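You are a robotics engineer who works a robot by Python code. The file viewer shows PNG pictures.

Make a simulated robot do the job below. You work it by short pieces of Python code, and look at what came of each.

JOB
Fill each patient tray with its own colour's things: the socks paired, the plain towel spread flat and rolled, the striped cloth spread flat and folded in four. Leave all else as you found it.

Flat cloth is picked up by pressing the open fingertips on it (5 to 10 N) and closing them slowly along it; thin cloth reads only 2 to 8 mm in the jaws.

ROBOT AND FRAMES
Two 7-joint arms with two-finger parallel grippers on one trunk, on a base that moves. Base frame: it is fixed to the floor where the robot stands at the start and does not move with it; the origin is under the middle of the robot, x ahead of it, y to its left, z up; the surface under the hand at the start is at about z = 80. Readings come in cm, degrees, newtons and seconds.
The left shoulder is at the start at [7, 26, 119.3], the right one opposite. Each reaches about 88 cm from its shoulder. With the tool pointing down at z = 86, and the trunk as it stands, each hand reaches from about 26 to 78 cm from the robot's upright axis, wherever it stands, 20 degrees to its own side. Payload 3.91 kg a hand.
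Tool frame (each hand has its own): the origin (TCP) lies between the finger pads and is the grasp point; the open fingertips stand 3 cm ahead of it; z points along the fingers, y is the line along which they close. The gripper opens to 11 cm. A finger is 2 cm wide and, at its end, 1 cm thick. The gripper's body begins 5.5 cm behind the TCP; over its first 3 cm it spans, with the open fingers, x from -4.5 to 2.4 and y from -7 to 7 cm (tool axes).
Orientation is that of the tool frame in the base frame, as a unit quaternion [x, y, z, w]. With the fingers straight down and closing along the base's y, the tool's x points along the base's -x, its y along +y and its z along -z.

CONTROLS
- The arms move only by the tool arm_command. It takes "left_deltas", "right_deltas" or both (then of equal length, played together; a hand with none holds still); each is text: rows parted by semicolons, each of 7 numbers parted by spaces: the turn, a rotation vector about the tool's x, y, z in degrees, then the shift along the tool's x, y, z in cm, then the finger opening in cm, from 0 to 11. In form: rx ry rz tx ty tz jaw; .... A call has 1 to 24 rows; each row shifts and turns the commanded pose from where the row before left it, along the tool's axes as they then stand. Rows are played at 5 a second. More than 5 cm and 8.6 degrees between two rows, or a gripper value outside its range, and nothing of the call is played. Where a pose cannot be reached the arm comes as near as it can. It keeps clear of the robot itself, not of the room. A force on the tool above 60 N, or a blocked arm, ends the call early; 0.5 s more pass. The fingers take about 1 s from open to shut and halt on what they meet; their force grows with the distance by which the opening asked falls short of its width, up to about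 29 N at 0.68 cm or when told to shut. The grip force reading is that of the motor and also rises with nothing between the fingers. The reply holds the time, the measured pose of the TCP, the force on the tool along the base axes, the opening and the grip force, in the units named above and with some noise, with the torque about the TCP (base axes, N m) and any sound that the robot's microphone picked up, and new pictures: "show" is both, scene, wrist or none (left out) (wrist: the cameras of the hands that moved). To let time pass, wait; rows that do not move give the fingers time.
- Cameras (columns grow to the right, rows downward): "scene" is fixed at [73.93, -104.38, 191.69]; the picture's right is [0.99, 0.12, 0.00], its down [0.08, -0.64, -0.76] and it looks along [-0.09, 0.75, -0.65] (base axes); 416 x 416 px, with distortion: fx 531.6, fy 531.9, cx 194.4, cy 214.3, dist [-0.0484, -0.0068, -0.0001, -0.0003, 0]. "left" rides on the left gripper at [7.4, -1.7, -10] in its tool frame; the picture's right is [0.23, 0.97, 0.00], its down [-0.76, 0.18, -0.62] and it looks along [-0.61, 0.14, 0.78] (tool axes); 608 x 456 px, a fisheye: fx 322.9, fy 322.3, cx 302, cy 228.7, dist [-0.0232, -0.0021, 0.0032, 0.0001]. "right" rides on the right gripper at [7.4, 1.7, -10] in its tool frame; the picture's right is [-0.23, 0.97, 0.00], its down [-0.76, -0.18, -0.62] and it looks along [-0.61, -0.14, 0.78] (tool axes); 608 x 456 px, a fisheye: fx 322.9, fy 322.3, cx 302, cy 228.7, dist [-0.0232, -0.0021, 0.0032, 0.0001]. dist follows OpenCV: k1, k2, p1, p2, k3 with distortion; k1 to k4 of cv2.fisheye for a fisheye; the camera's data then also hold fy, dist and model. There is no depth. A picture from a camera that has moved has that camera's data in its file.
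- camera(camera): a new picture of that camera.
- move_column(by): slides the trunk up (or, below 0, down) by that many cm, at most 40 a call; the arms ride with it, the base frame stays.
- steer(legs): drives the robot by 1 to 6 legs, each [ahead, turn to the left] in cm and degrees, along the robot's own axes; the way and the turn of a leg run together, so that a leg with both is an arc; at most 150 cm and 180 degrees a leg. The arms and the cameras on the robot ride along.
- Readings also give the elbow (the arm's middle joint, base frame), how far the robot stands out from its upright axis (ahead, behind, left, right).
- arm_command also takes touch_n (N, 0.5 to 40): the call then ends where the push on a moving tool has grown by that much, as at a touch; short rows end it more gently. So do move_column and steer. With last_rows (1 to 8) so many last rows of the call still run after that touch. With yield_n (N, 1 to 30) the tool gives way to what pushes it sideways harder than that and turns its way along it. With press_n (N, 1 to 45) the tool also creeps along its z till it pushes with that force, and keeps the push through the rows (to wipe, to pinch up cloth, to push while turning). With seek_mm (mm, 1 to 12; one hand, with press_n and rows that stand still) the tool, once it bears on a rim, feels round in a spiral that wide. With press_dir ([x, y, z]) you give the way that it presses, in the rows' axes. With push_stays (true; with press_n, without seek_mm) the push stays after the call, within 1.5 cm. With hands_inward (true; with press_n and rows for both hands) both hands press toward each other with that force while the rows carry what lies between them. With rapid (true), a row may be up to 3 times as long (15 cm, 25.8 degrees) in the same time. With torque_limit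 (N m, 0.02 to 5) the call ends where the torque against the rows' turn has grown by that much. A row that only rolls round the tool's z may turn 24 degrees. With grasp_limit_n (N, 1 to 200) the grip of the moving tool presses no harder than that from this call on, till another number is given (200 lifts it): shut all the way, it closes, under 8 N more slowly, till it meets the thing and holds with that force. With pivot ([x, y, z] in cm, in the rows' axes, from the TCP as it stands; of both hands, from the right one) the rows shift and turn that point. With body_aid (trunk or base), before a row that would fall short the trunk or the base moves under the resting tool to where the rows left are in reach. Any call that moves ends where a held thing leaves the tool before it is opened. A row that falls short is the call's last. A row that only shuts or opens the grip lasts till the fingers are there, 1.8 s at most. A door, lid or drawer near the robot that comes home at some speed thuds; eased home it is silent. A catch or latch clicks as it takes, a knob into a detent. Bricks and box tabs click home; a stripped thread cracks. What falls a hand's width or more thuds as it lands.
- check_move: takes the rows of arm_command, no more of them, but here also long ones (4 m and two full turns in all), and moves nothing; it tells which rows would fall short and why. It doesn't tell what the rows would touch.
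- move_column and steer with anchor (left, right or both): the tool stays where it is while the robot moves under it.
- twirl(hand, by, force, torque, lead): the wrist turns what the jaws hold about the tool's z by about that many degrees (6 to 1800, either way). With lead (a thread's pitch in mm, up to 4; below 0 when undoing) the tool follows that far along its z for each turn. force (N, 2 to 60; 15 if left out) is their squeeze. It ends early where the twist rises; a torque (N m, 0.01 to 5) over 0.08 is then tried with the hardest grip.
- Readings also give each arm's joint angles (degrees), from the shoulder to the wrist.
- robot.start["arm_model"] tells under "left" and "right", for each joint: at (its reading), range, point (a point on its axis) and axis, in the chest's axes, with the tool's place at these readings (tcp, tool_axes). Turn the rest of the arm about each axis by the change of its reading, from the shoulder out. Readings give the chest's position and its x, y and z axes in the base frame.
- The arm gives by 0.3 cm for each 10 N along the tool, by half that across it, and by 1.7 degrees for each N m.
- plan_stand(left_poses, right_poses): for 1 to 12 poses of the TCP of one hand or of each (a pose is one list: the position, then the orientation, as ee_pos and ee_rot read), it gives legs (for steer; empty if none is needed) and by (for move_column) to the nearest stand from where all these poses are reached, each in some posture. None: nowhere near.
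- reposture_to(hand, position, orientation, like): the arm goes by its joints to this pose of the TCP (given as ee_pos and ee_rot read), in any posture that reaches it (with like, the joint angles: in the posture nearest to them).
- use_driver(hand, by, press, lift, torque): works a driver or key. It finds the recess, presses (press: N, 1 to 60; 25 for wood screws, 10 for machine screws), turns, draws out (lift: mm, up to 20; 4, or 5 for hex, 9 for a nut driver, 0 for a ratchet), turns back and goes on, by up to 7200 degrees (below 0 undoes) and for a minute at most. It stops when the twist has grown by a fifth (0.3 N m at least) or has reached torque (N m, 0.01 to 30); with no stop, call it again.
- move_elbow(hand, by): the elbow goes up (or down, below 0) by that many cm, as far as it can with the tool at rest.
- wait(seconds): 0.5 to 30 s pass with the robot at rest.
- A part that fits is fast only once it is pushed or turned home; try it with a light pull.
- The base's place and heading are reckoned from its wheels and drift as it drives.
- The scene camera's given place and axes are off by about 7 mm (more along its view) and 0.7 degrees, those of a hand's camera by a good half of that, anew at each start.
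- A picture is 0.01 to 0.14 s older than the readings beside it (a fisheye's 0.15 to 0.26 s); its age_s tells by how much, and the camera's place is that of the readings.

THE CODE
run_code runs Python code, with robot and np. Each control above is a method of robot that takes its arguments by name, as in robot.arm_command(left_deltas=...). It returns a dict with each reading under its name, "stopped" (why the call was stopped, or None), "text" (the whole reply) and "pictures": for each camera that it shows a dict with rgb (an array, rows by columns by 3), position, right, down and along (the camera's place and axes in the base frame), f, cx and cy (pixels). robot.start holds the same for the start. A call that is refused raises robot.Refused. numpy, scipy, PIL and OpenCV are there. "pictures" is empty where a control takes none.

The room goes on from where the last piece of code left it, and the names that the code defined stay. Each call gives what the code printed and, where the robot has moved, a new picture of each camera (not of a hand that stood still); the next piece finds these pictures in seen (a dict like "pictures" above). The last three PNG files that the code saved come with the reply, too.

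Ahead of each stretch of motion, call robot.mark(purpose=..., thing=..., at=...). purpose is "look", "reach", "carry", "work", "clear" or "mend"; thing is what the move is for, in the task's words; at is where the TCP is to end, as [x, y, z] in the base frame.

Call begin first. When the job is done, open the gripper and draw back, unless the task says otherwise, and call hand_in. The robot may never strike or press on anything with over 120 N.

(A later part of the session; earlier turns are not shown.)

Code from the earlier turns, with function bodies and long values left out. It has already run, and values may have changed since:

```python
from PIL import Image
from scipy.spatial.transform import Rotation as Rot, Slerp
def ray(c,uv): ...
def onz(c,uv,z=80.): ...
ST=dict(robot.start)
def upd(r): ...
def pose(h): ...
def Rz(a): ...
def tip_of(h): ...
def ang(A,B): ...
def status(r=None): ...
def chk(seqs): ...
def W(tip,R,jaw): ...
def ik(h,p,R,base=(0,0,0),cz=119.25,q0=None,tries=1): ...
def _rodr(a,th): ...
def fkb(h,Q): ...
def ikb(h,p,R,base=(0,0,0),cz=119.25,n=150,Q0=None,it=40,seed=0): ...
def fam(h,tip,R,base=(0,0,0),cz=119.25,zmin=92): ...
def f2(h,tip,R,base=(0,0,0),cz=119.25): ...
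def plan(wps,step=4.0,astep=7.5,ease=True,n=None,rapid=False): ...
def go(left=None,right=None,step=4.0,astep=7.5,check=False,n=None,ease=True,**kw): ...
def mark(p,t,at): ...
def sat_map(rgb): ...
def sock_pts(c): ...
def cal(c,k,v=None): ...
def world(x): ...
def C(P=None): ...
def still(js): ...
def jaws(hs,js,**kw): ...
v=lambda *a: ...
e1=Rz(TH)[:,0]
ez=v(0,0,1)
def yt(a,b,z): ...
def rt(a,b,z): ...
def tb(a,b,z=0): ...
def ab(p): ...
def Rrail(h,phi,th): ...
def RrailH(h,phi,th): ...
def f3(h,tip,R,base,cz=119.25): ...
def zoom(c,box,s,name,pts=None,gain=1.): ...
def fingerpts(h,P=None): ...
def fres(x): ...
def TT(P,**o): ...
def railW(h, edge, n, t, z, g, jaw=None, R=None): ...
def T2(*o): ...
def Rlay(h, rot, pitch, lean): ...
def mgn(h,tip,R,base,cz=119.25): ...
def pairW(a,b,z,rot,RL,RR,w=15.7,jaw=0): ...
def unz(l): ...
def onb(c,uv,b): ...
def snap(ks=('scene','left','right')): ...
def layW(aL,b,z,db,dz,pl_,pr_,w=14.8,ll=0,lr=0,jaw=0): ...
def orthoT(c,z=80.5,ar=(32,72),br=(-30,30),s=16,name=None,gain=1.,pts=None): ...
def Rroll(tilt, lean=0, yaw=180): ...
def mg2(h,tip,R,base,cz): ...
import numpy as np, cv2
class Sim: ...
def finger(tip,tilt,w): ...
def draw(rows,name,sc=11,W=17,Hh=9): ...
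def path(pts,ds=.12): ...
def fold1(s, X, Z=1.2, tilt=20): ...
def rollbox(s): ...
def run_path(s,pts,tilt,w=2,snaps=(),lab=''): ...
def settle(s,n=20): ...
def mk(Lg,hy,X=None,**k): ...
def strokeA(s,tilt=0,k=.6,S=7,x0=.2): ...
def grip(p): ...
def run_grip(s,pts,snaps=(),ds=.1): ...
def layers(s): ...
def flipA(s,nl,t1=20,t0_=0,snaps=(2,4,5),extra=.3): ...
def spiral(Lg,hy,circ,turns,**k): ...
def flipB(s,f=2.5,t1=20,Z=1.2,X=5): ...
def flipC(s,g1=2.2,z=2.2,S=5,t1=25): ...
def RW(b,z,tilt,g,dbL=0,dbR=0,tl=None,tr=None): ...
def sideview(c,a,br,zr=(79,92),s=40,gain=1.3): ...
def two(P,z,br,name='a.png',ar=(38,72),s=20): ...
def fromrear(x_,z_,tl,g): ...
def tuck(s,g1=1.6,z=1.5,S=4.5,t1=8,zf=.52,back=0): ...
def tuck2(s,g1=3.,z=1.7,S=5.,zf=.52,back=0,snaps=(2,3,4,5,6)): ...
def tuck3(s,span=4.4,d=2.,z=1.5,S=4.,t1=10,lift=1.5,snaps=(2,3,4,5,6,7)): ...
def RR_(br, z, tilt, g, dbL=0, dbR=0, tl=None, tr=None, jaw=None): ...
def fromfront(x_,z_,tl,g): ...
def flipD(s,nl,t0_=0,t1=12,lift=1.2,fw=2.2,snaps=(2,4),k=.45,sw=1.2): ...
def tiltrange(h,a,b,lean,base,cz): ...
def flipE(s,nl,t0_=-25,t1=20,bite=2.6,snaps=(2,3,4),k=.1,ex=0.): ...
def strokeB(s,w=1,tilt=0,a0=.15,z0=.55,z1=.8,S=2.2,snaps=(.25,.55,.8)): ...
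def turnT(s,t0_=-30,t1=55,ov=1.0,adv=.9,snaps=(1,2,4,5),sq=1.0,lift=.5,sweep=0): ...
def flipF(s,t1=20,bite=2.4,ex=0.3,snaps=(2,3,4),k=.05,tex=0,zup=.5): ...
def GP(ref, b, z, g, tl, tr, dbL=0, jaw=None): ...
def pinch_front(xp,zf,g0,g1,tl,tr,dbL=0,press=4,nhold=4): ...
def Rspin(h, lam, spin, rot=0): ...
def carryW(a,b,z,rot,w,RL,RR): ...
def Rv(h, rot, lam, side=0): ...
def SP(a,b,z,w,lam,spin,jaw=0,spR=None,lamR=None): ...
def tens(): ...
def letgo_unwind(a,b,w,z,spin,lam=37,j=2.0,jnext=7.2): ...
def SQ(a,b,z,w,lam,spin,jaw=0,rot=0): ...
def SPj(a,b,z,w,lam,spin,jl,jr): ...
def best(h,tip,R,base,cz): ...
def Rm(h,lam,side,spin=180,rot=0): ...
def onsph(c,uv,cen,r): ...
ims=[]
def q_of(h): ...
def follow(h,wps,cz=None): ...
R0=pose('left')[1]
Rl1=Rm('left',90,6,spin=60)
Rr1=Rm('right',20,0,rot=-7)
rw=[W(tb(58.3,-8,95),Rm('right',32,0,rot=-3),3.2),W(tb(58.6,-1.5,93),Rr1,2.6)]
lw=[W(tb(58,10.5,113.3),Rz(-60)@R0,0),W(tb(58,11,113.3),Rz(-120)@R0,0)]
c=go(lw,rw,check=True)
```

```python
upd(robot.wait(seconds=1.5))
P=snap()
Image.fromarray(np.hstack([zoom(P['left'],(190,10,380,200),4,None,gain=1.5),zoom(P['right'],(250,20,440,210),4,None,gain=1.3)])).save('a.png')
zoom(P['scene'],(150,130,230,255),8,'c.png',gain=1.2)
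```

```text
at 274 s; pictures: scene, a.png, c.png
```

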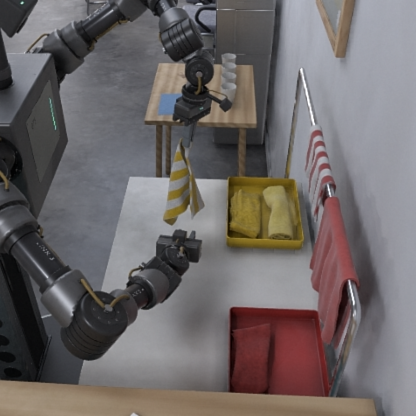

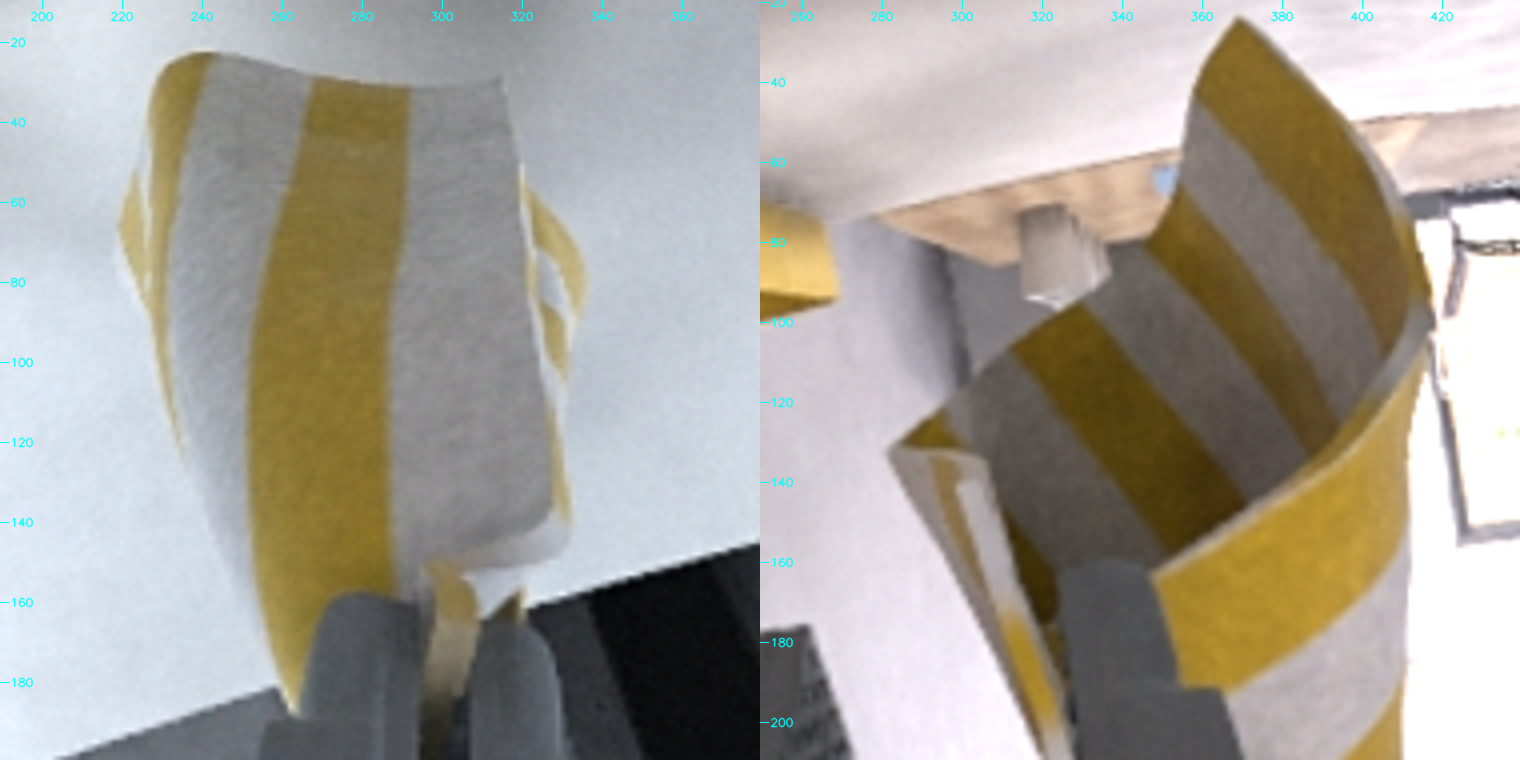

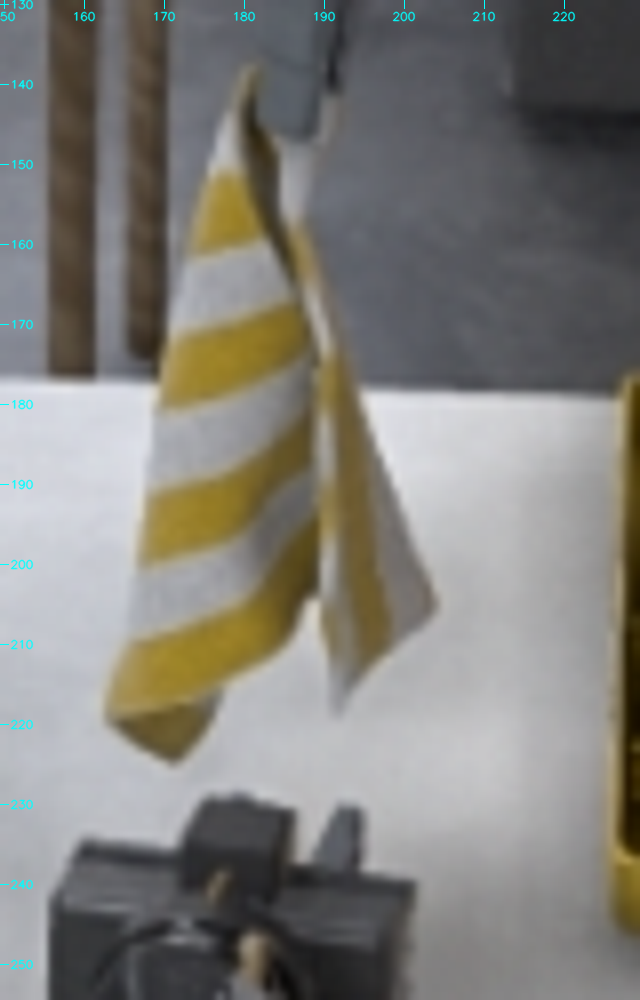

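```python
for n,o in dict(D=dict(left=(315,29),right=(306,134),scene=(191.5,219)),D1=dict(left=(291.5,31),right=(299,133),scene=(194.5,213)),D2=dict(left=(267,29),right=(292.5,131.5),scene=(198.3,209.5)),D3=dict(left=(243,23),right=(282,132),scene=(204,205)),C=dict(right=(369.5,24),scene=(171.5,225))).items():print(n,TT(P,**o))
Q=snap(('left',));print(np.abs(Q['left']['rgb'][20:60,300:330].astype(float).mean(2)-P['left']['rgb'][20:60,300:330].astype(float).mean(2)).mean())
print('Bflap',[ab(onz(P['scene'],u,90.5))[0] for u in((187.5,204),(184,210),(177,214))])
Image.fromarray(np.hstack([zoom(Q['left'],(280,10,350,80),8,None,gain=1.5),zoom(P['left'],(280,10,350,80),8,None,gain=1.5)])).save('a.png')
```

```text
D (array([59.46,  6.25, 90.92]), [0.01, 0.15, 0.14])
D1 (array([60.2 ,  8.65, 90.98]), [0.23, 0.17, 0.18])
D2 (array([61.19, 10.82, 90.7 ]), [0.24, 0.09, 0.15])
D3 (array([62.71, 12.93, 90.63]), [0.27, 0.1, 0.25])
C (array([52.98, 12.89, 82.38]), [0.03, 0.03])
7.336666666666667
Bflap [array([57.98, 13.45, 90.5 ]), array([57.13, 10.61, 90.5 ]), array([55.21,  8.69, 90.5 ])]
at 274 s; pictures: a.png
```

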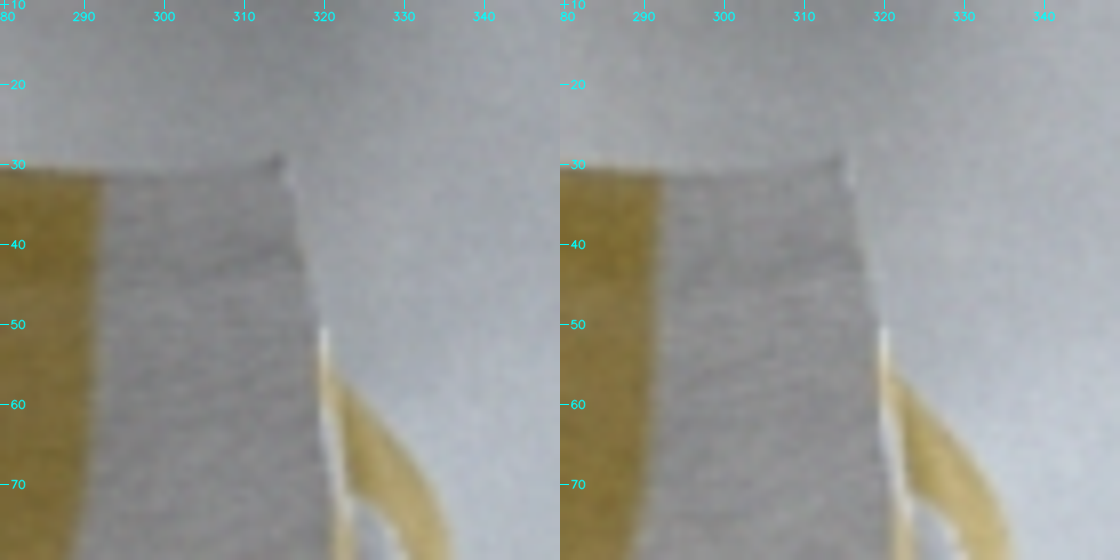

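```python
Rr2=Rm('right',16,0,rot=-12)
rw=[W(tb(59.2,4.2,92.4),Rr2,3.0),W(tb(60.0,8.3,91.8),Rr2,3.0)]
c=go(None,rw,check=True)
if 'every row' in c['text']:
    mark('reach','yellow striped cloth',rw[-1][0])
    go(None,rw,step=2.5)
    P=snap(('left','right'))
    Image.fromarray(np.hstack([zoom(P['left'],(240,0,430,150),4,None,gain=1.5),zoom(P['right'],(220,90,410,240),4,None,gain=1.3)])).save('a.png')
    jaws(['right'],[0]);status()
```

```text
4 rows; every row is in reach
left tip [ 57.18  14.71 113.33] gap 0.33 F [-0.7, -0.8, 0.2] gripF 12.3 q [126.5, 13.9, -116.9, 102.3, -61.5, 39.2, -32.8]
right tip [59.36 12.16 91.75] gap 0.0 F [0.4, -0.1, 0.1] gripF 13.4 q [54.5, 28.7, -93.2, 99.7, -2.0, -1.0, 55.4]
t 278.6 stopped None base [10.76, -0.17, 5.3] chest z 127.23
at 279 s; pictures: scene, right, a.png
```

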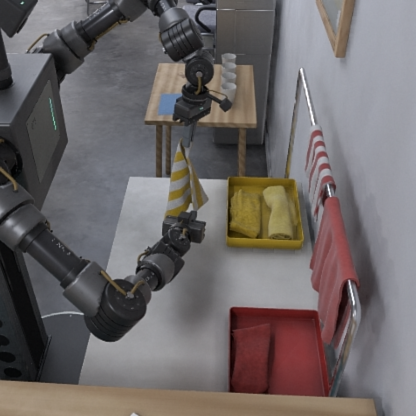

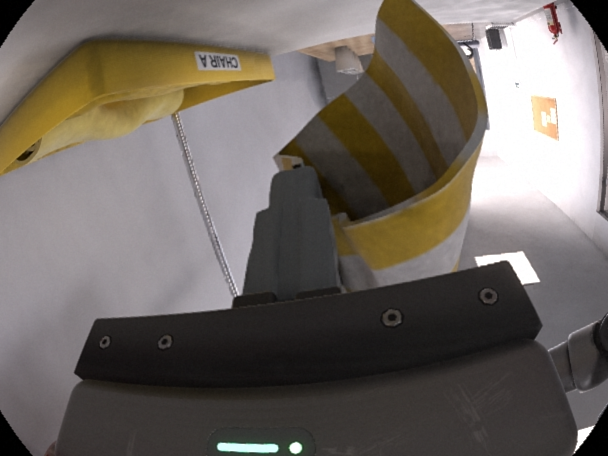

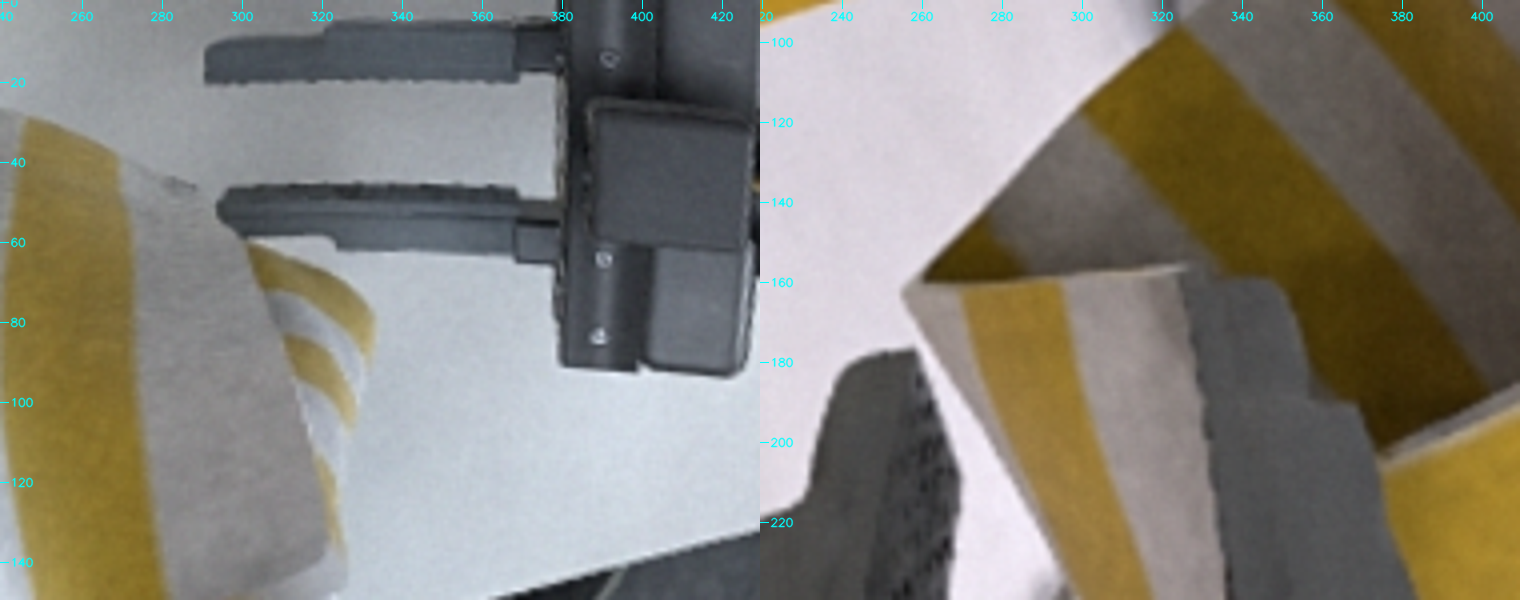

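```python
Rr2=Rm('right',16,0,rot=-15)
mark('mend','yellow striped cloth',W(tb(59.2,2.6,92.2),Rr2,3)[0])
go(None,[W(tb(59.7,5,92),Rr2,0),W(tb(59.2,2.4,92.2),Rr2,3.0)],step=2)
upd(robot.wait(seconds=2.5))
P=snap()
Image.fromarray(np.hstack([zoom(P['left'],(240,0,430,150),5,None,gain=1.5),zoom(P['right'],(240,80,430,230),5,None,gain=1.3)])).save('a.png')
zoom(P['scene'],(150,170,230,255),10,'c.png',gain=1.2)
```

```text
at 285 s; pictures: scene, right, a.png, c.png
```

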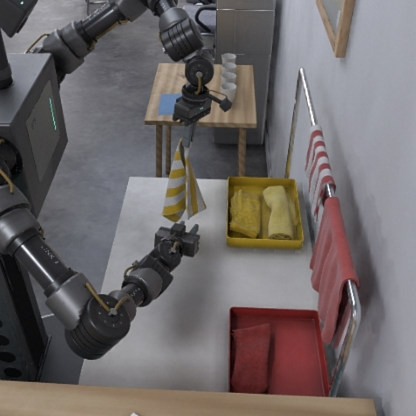

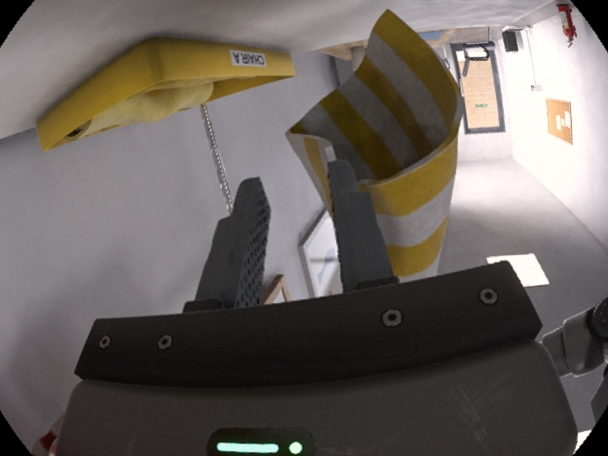

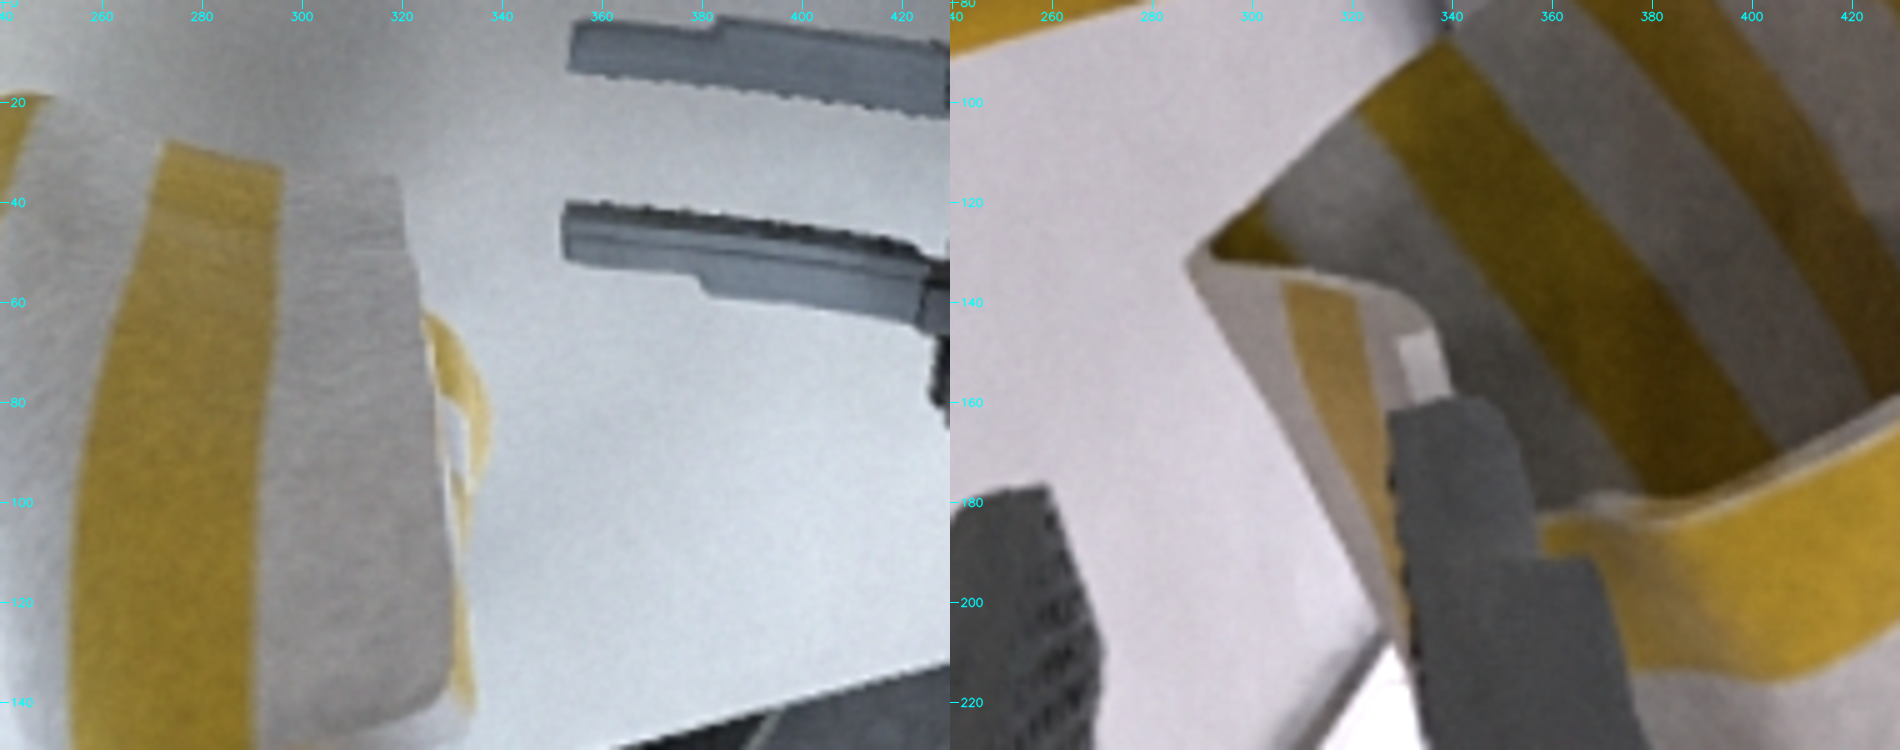

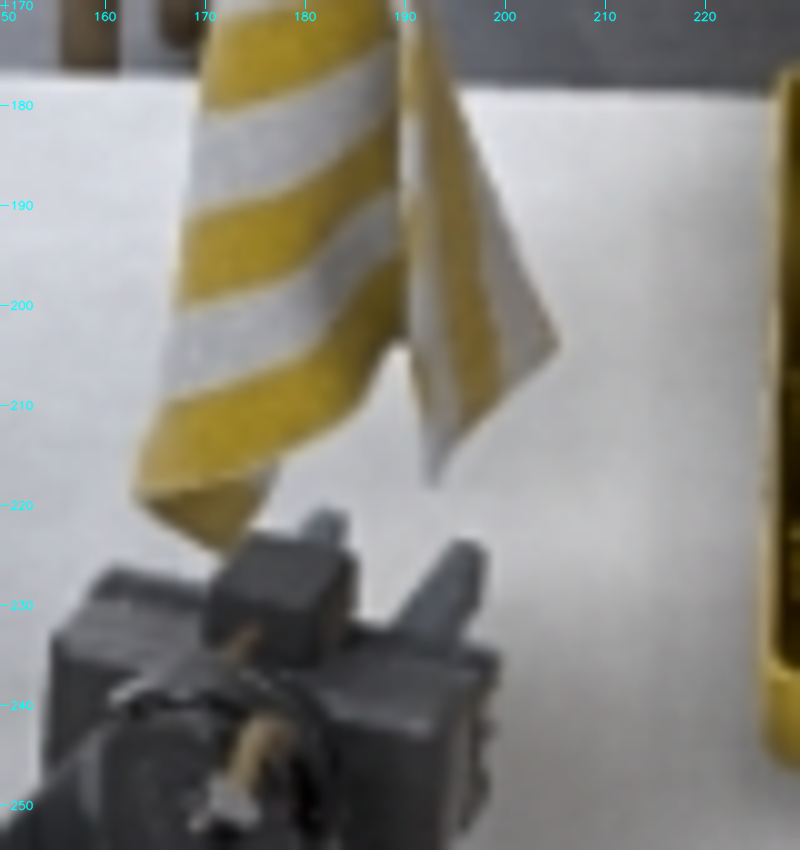

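```python
P=snap()
p,R=pose('right');t=tip_of('right');yv=R[:,1]*np.sign(R[:,1]@e1);up=R[:,0]*np.sign(R[2,0])
pts=np.array([t+s*yv*g+up*k for s in(-1,1) for g in(1.5,2.5) for k in(-1,1)])
Image.fromarray(np.hstack([zoom(P['left'],(260,0,400,110),7,None,gain=1.6,pts=pts),zoom(P['right'],(260,100,400,210),7,None,gain=1.3,pts=pts)])).save('a.png')
zoom(P['scene'],(150,170,230,255),10,'c.png',gain=1.2,pts=pts)
```

```text
at 288 s; pictures: a.png, c.png
```

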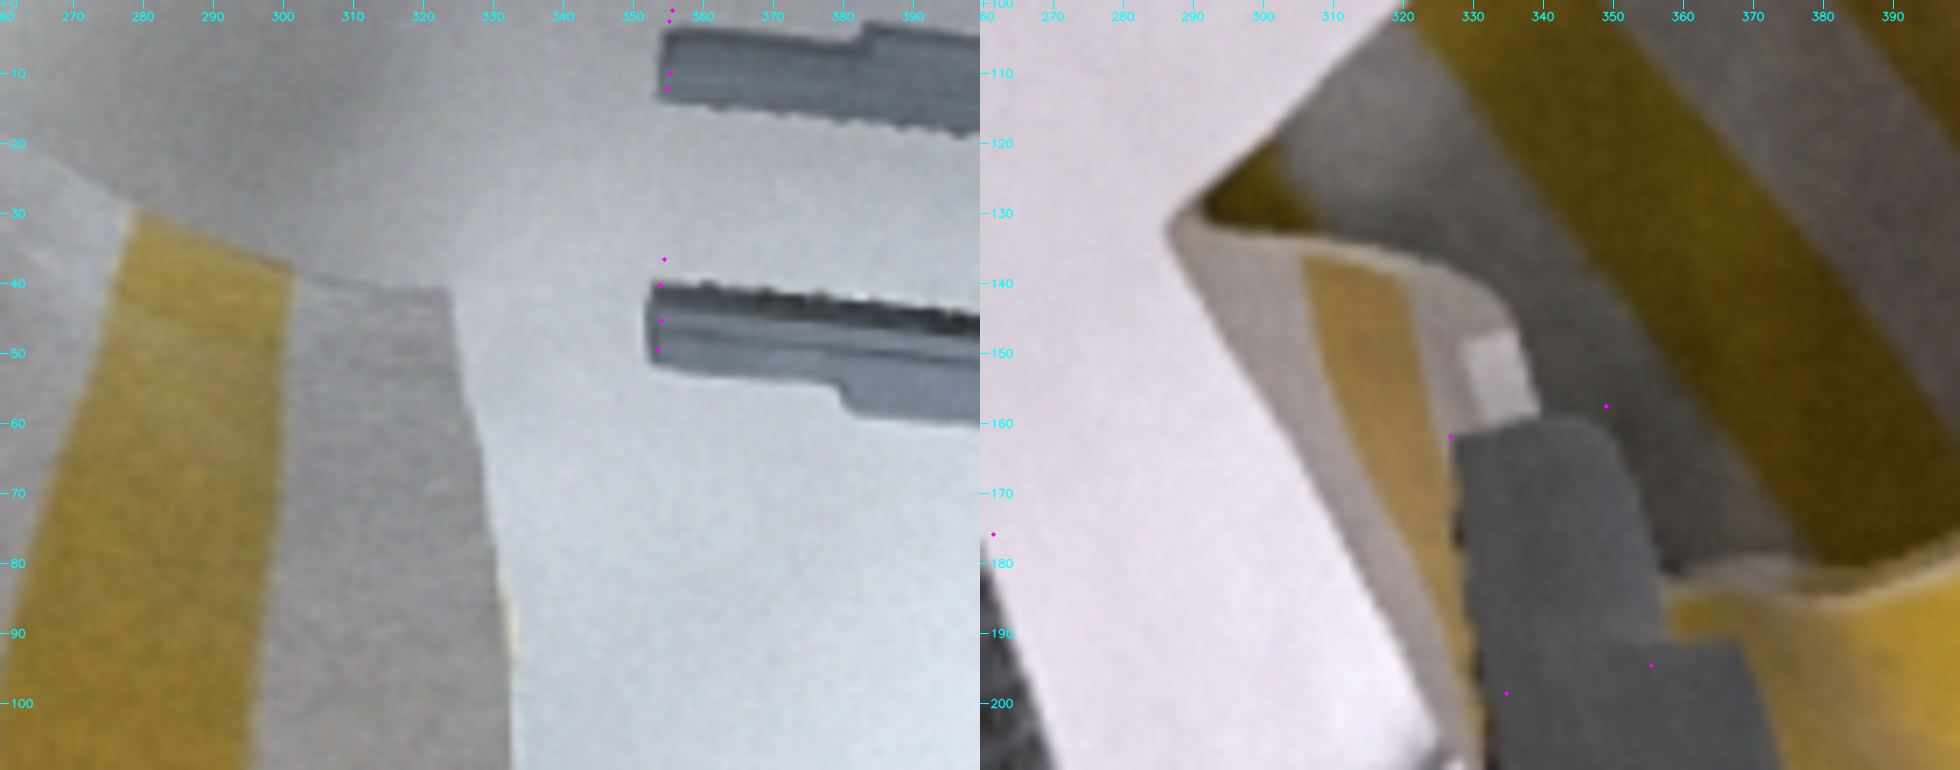

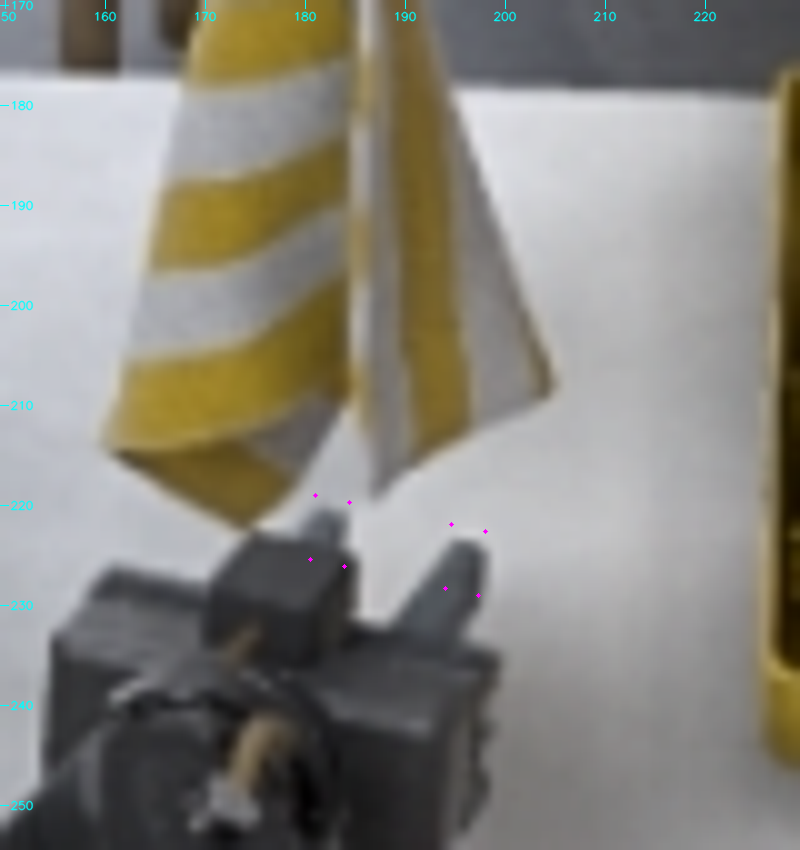

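```python
Rr2=Rm('right',25,0,rot=-15)
lw=[W(tb(58,11,109.5),Rz(-120)@R0,0)];rw=[W(tb(59.0,1.8,89.2),Rr2,3.0)]
follow('right',rw)
c=go(lw,rw,check=True)
if 'every row' in c['text']:
    mark('mend','yellow striped cloth',lw[-1][0])
    go(lw,rw,step=1.2)
    upd(robot.wait(seconds=1.0))
    P1=snap();P=snap()
    Image.fromarray(np.vstack([np.hstack([zoom(Q['left'],(240,0,400,100),5,None,gain=1.6),zoom(Q['right'],(240,100,400,200),5,None,gain=1.3)]) for Q in(P1,P)])).save('a.png')
    zoom(P['scene'],(150,175,230,260),10,'c.png',gain=1.2)
```

```text
right [ 56  36 -96 106  -6  -8  57] mg 37 elbow [ 46. -46. 109.]
2 rows; every row is in reach
at 292 s; pictures: scene, right, left, a.png, c.png
```

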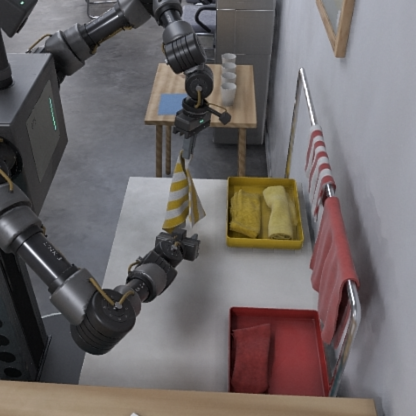

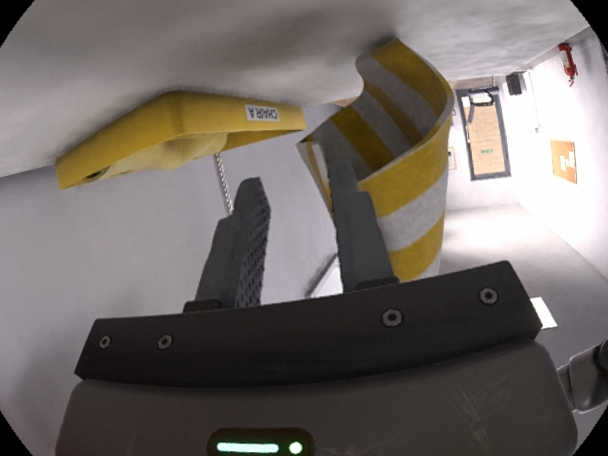

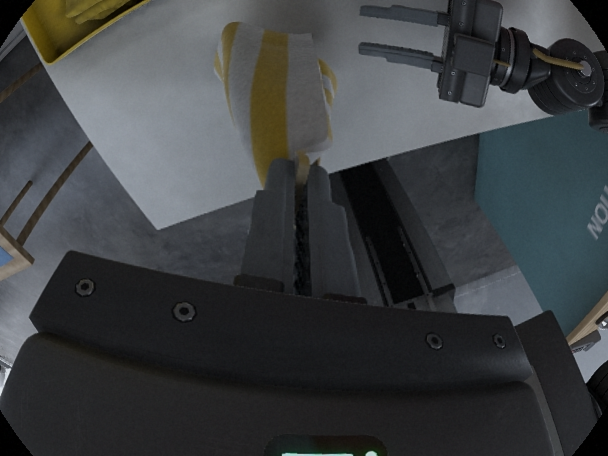

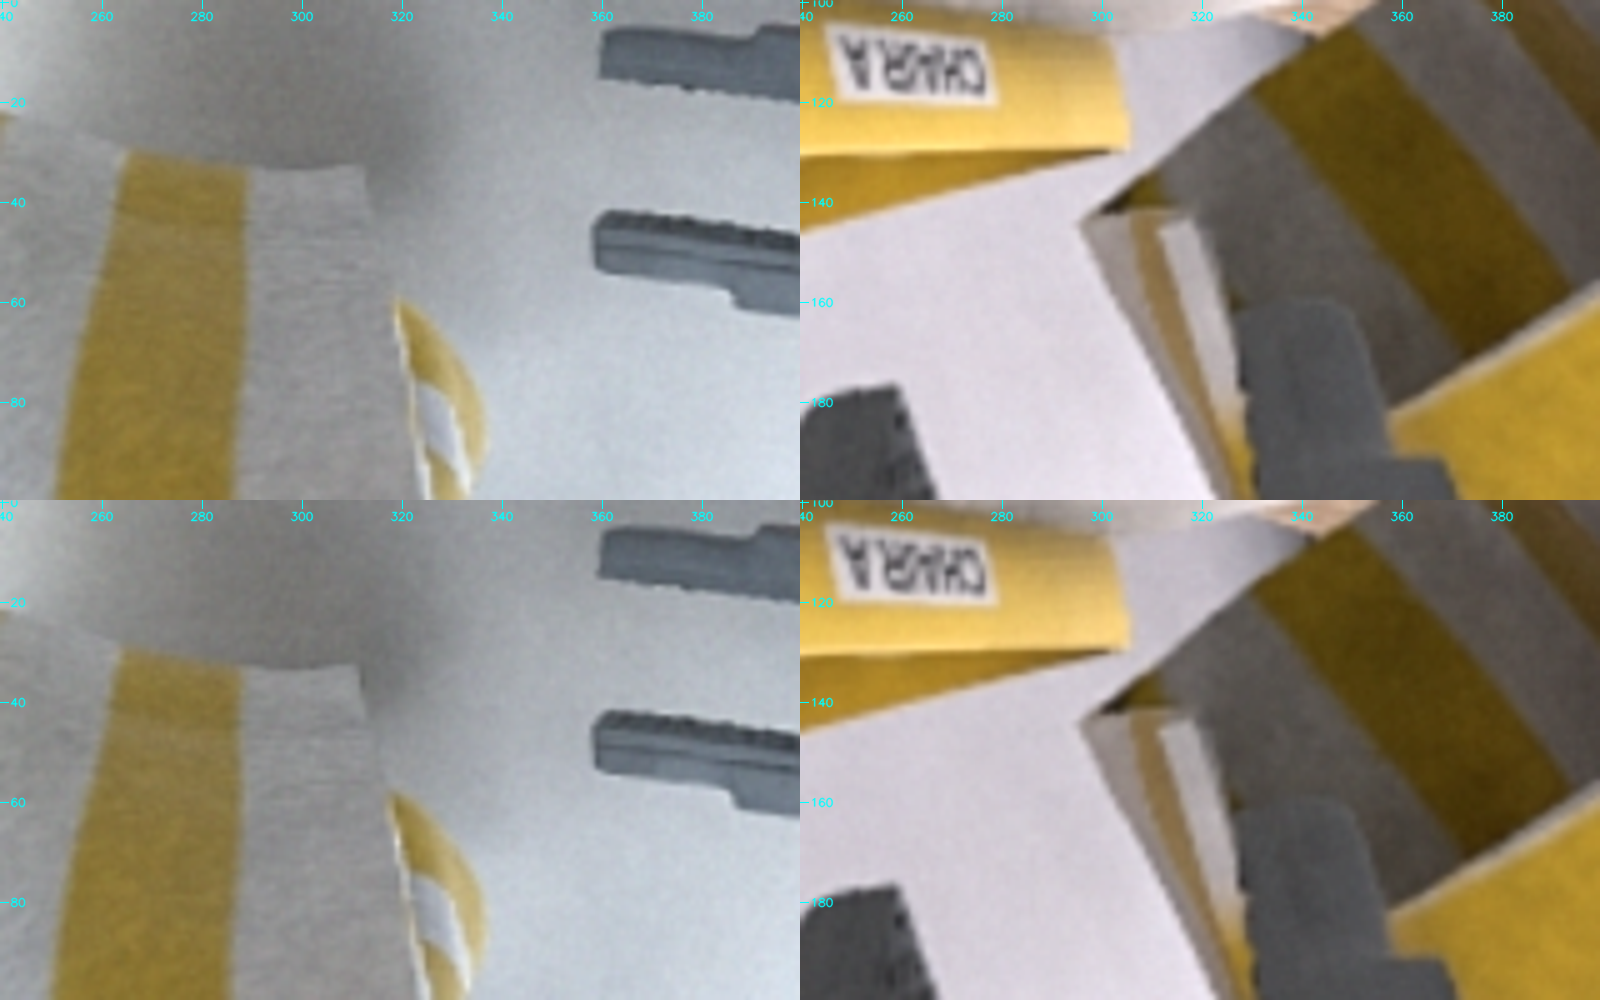

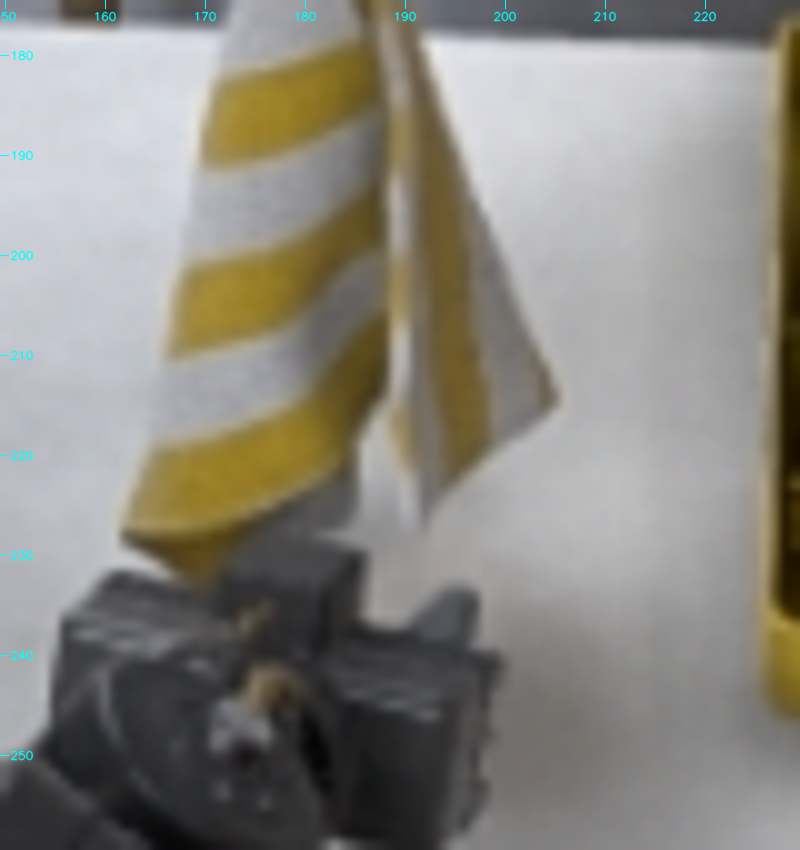

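```python
for n,o in dict(D=dict(left=(311,32.5),right=(317.5,142),scene=(191.8,227)),D1=dict(left=(288,33),right=(311,141.5),scene=(195,222)),D2=dict(left=(263.5,29.5),right=(305,142),scene=(198.7,218.5))).items():print(n,TT(P,**o))
def pl(c,u1,u2):
    n=np.cross(np.ravel(ray(c,u1)),np.ravel(ray(c,u2)));n/=np.linalg.norm(n);return n,n@np.asarray(c['position'])
for z in(87.5,88.5,89.5,90.5):
    A_=[pl(P['left'],(311,32.5),(316,52)),pl(P['scene'],(191.5,227),(188.6,214)),(ez,z)]
    print(z,ab(np.linalg.solve(np.array([a for a,b in A_]),np.array([b for a,b in A_]))))
print('Bflap',[ab(onz(P['left'],u,z))[0].tolist() for u in((318,58),(330,68)) for z in(86,87.5)])
print('Bflap sc',[ab(onz(P['scene'],u,87))[0].tolist() for u in((187.5,214),(184,220),(178,224))])
```

```text
D (array([59.35,  6.7 , 87.3 ]), [0.18, 0.18, 0.3])
D1 (array([60.2 ,  8.9 , 87.22]), [0.37, 0.21, 0.31])
D2 (array([61.3 , 11.  , 86.99]), [0.31, 0.17, 0.17])
87.5 [59.56  6.59 87.5 ]
88.5 [59.37  6.7  88.5 ]
89.5 [59.19  6.81 89.5 ]
90.5 [59.    6.91 90.5 ]
Bflap [[55.79, 6.55, 86.0], [56.26, 6.68, 87.5], [54.23, 5.58, 86.0], [54.77, 5.75, 87.5]]
Bflap sc [[57.99, 12.96, 87.0], [57.12, 10.14, 87.0], [55.47, 8.25, 87.0]]
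at 292 s; pictures: none, as the robot has not moved
```

```python
rw=[W(tb(59.2,4.0,88.6),Rr2,3.0),W(tb(60.4,8.5,88.25),Rr2,3.0)]
mark('reach','yellow striped cloth',rw[-1][0])
go(None,rw,step=1.6)
P=snap(('left','right'))
Image.fromarray(np.hstack([zoom(P['left'],(240,0,400,110),6,None,gain=1.6),zoom(P['right'],(230,110,390,220),6,None,gain=1.3)])).save('a.png')
```

```text
at 295 s; pictures: scene, right, a.png
```

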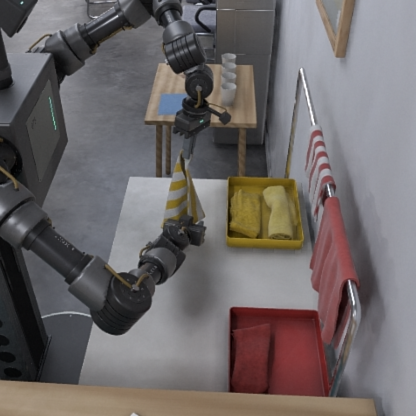

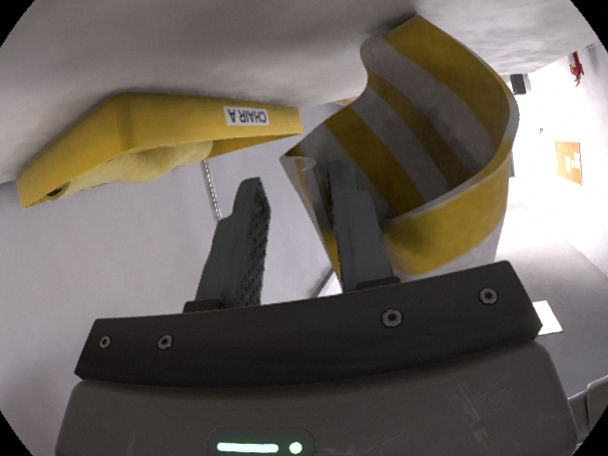

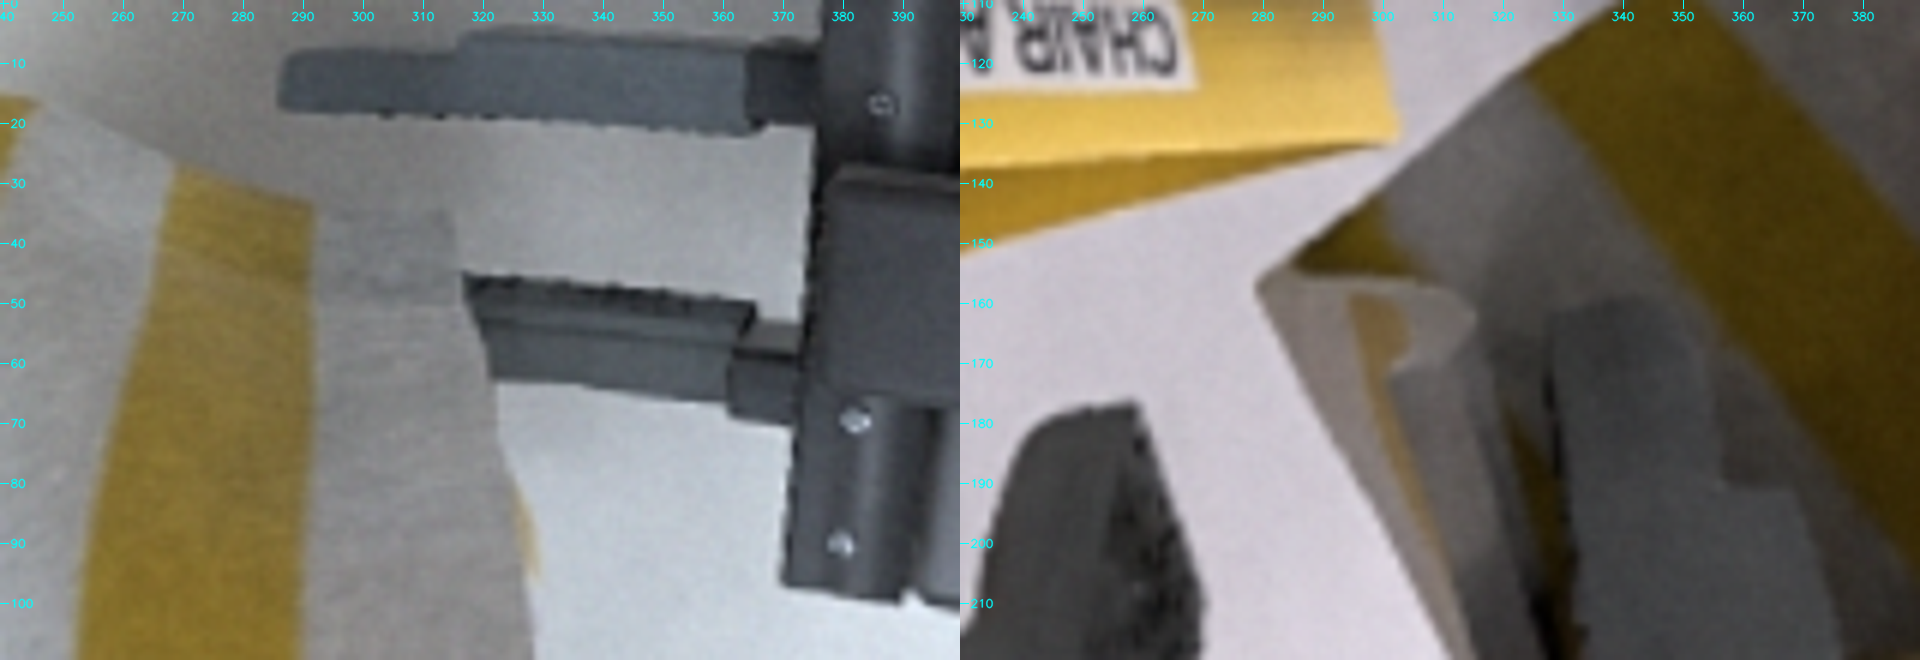

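```python
jaws(['right'],[0]);status()
def ancL(R):return R[:,0]*1.0
def ancR(R):return -R[:,2]*2.3-R[:,0]*1.0
dA=np.linalg.norm(tip_of('left')+ancL(pose('left')[1])-tip_of('right')-ancR(pose('right')[1]));print('anchor dist',dA)
RLs=[Rz(-120)@R0,Rspin('left',45,0)];RRs=[Rr2,Rm('right',78,0)]
sl=lambda Rs,f:Slerp([0,1],Rot.from_matrix(Rs))(f).as_matrix()
lw=[];rw=[]
for f in(.25,.5,.75,1):
    Rl=sl(RLs,f);Rr=sl(RRs,f);tl=tb(58+5*f,11+2*f,109.5-1*f)
    ph=np.radians(11+79*f);d=dA-.4-1.2*np.sin(np.pi*f)
    ar=tl+ancL(Rl)+tb(0,-np.sin(ph)*d,-np.cos(ph)*d)
    lw.append(W(tl,Rl,0));rw.append(W(ar-ancR(Rr),Rr,0));print(ab(tl),ab(ar-ancR(Rr)))
follow('left',lw);follow('right',rw)
c=go(lw,rw,check=True)
if 'every row' in c['text'] and ST['right_finger_gap']>.15:
    mark('work','yellow striped cloth',rw[-1][0])
    go(lw,rw,step=3.5);status()
    P=snap();zoom(P['scene'],(140,130,270,300),6,'c.png',gain=1.1)
```

```text
left tip [ 57.15  14.76 109.5 ] gap 0.33 F [-0.8, -0.7, 0.0] gripF 11.7 q [122.0, 14.5, -117.5, 104.0, -59.8, 33.9, -31.6]
right tip [59.73 12.34 88.22] gap 0.3 F [0.6, 0.0, 0.4] gripF 27.4 q [55.9, 26.3, -94.9, 98.8, -6.9, -9.9, 58.3]
t 297.9 stopped None base [10.76, -0.17, 5.3] chest z 127.3
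anchor dist 19.692883201094553
[ 59.25  11.5  109.25] [60.25  2.54 91.32]
[ 60.5  12.  109. ] [61.17 -2.11 95.42]
[ 61.75  12.5  108.75] [ 62.08  -5.58 100.56]
[ 63.   13.  108.5] [ 63.    -7.5  106.75]
left [ 122   23 -118  110  -52   26  -46] mg 29 elbow [ 48.  38. 145.]
left [ 119   31 -118  112  -45   21  -64] mg 28 elbow [ 47.  43. 143.]
left [ 115   38 -119  111  -36   21  -84] mg 28 elbow [ 45.  47. 139.]
left [ 110   42 -119  106  -27   28 -105] mg 27 elbow [ 45.  50. 136.]
right [ 69  31 -96 107 -25 -13  70] mg 36 elbow [ 50. -43. 115.]
right [ 82  31 -97 110 -43  -7  80] mg 34 elbow [ 52. -43. 122.]
right [ 95  28 -97 108 -58   3  86] mg 25 elbow [ 54. -40. 130.]
right [106  20 -99 100 -72  16  85] mg 12 elbow [ 54. -36. 137.]
11 rows; every row is in reach
left tip [ 62.07  17.   108.47] gap 0.33 F [-1.0, -1.8, -0.3] gripF 12.8 q [110.3, 41.7, -119.0, 106.3, -27.3, 27.8, -104.0]
right tip [ 63.34  -3.42 106.74] gap 0.34 F [0.2, 0.1, -0.1] gripF 12.4 q [107.3, 20.5, -100.2, 101.2, -70.7, 16.4, 85.1]
t 301.4 stopped None base [10.76, -0.17, 5.3] chest z 127.28
at 303 s; pictures: scene, right, left, c.png
```

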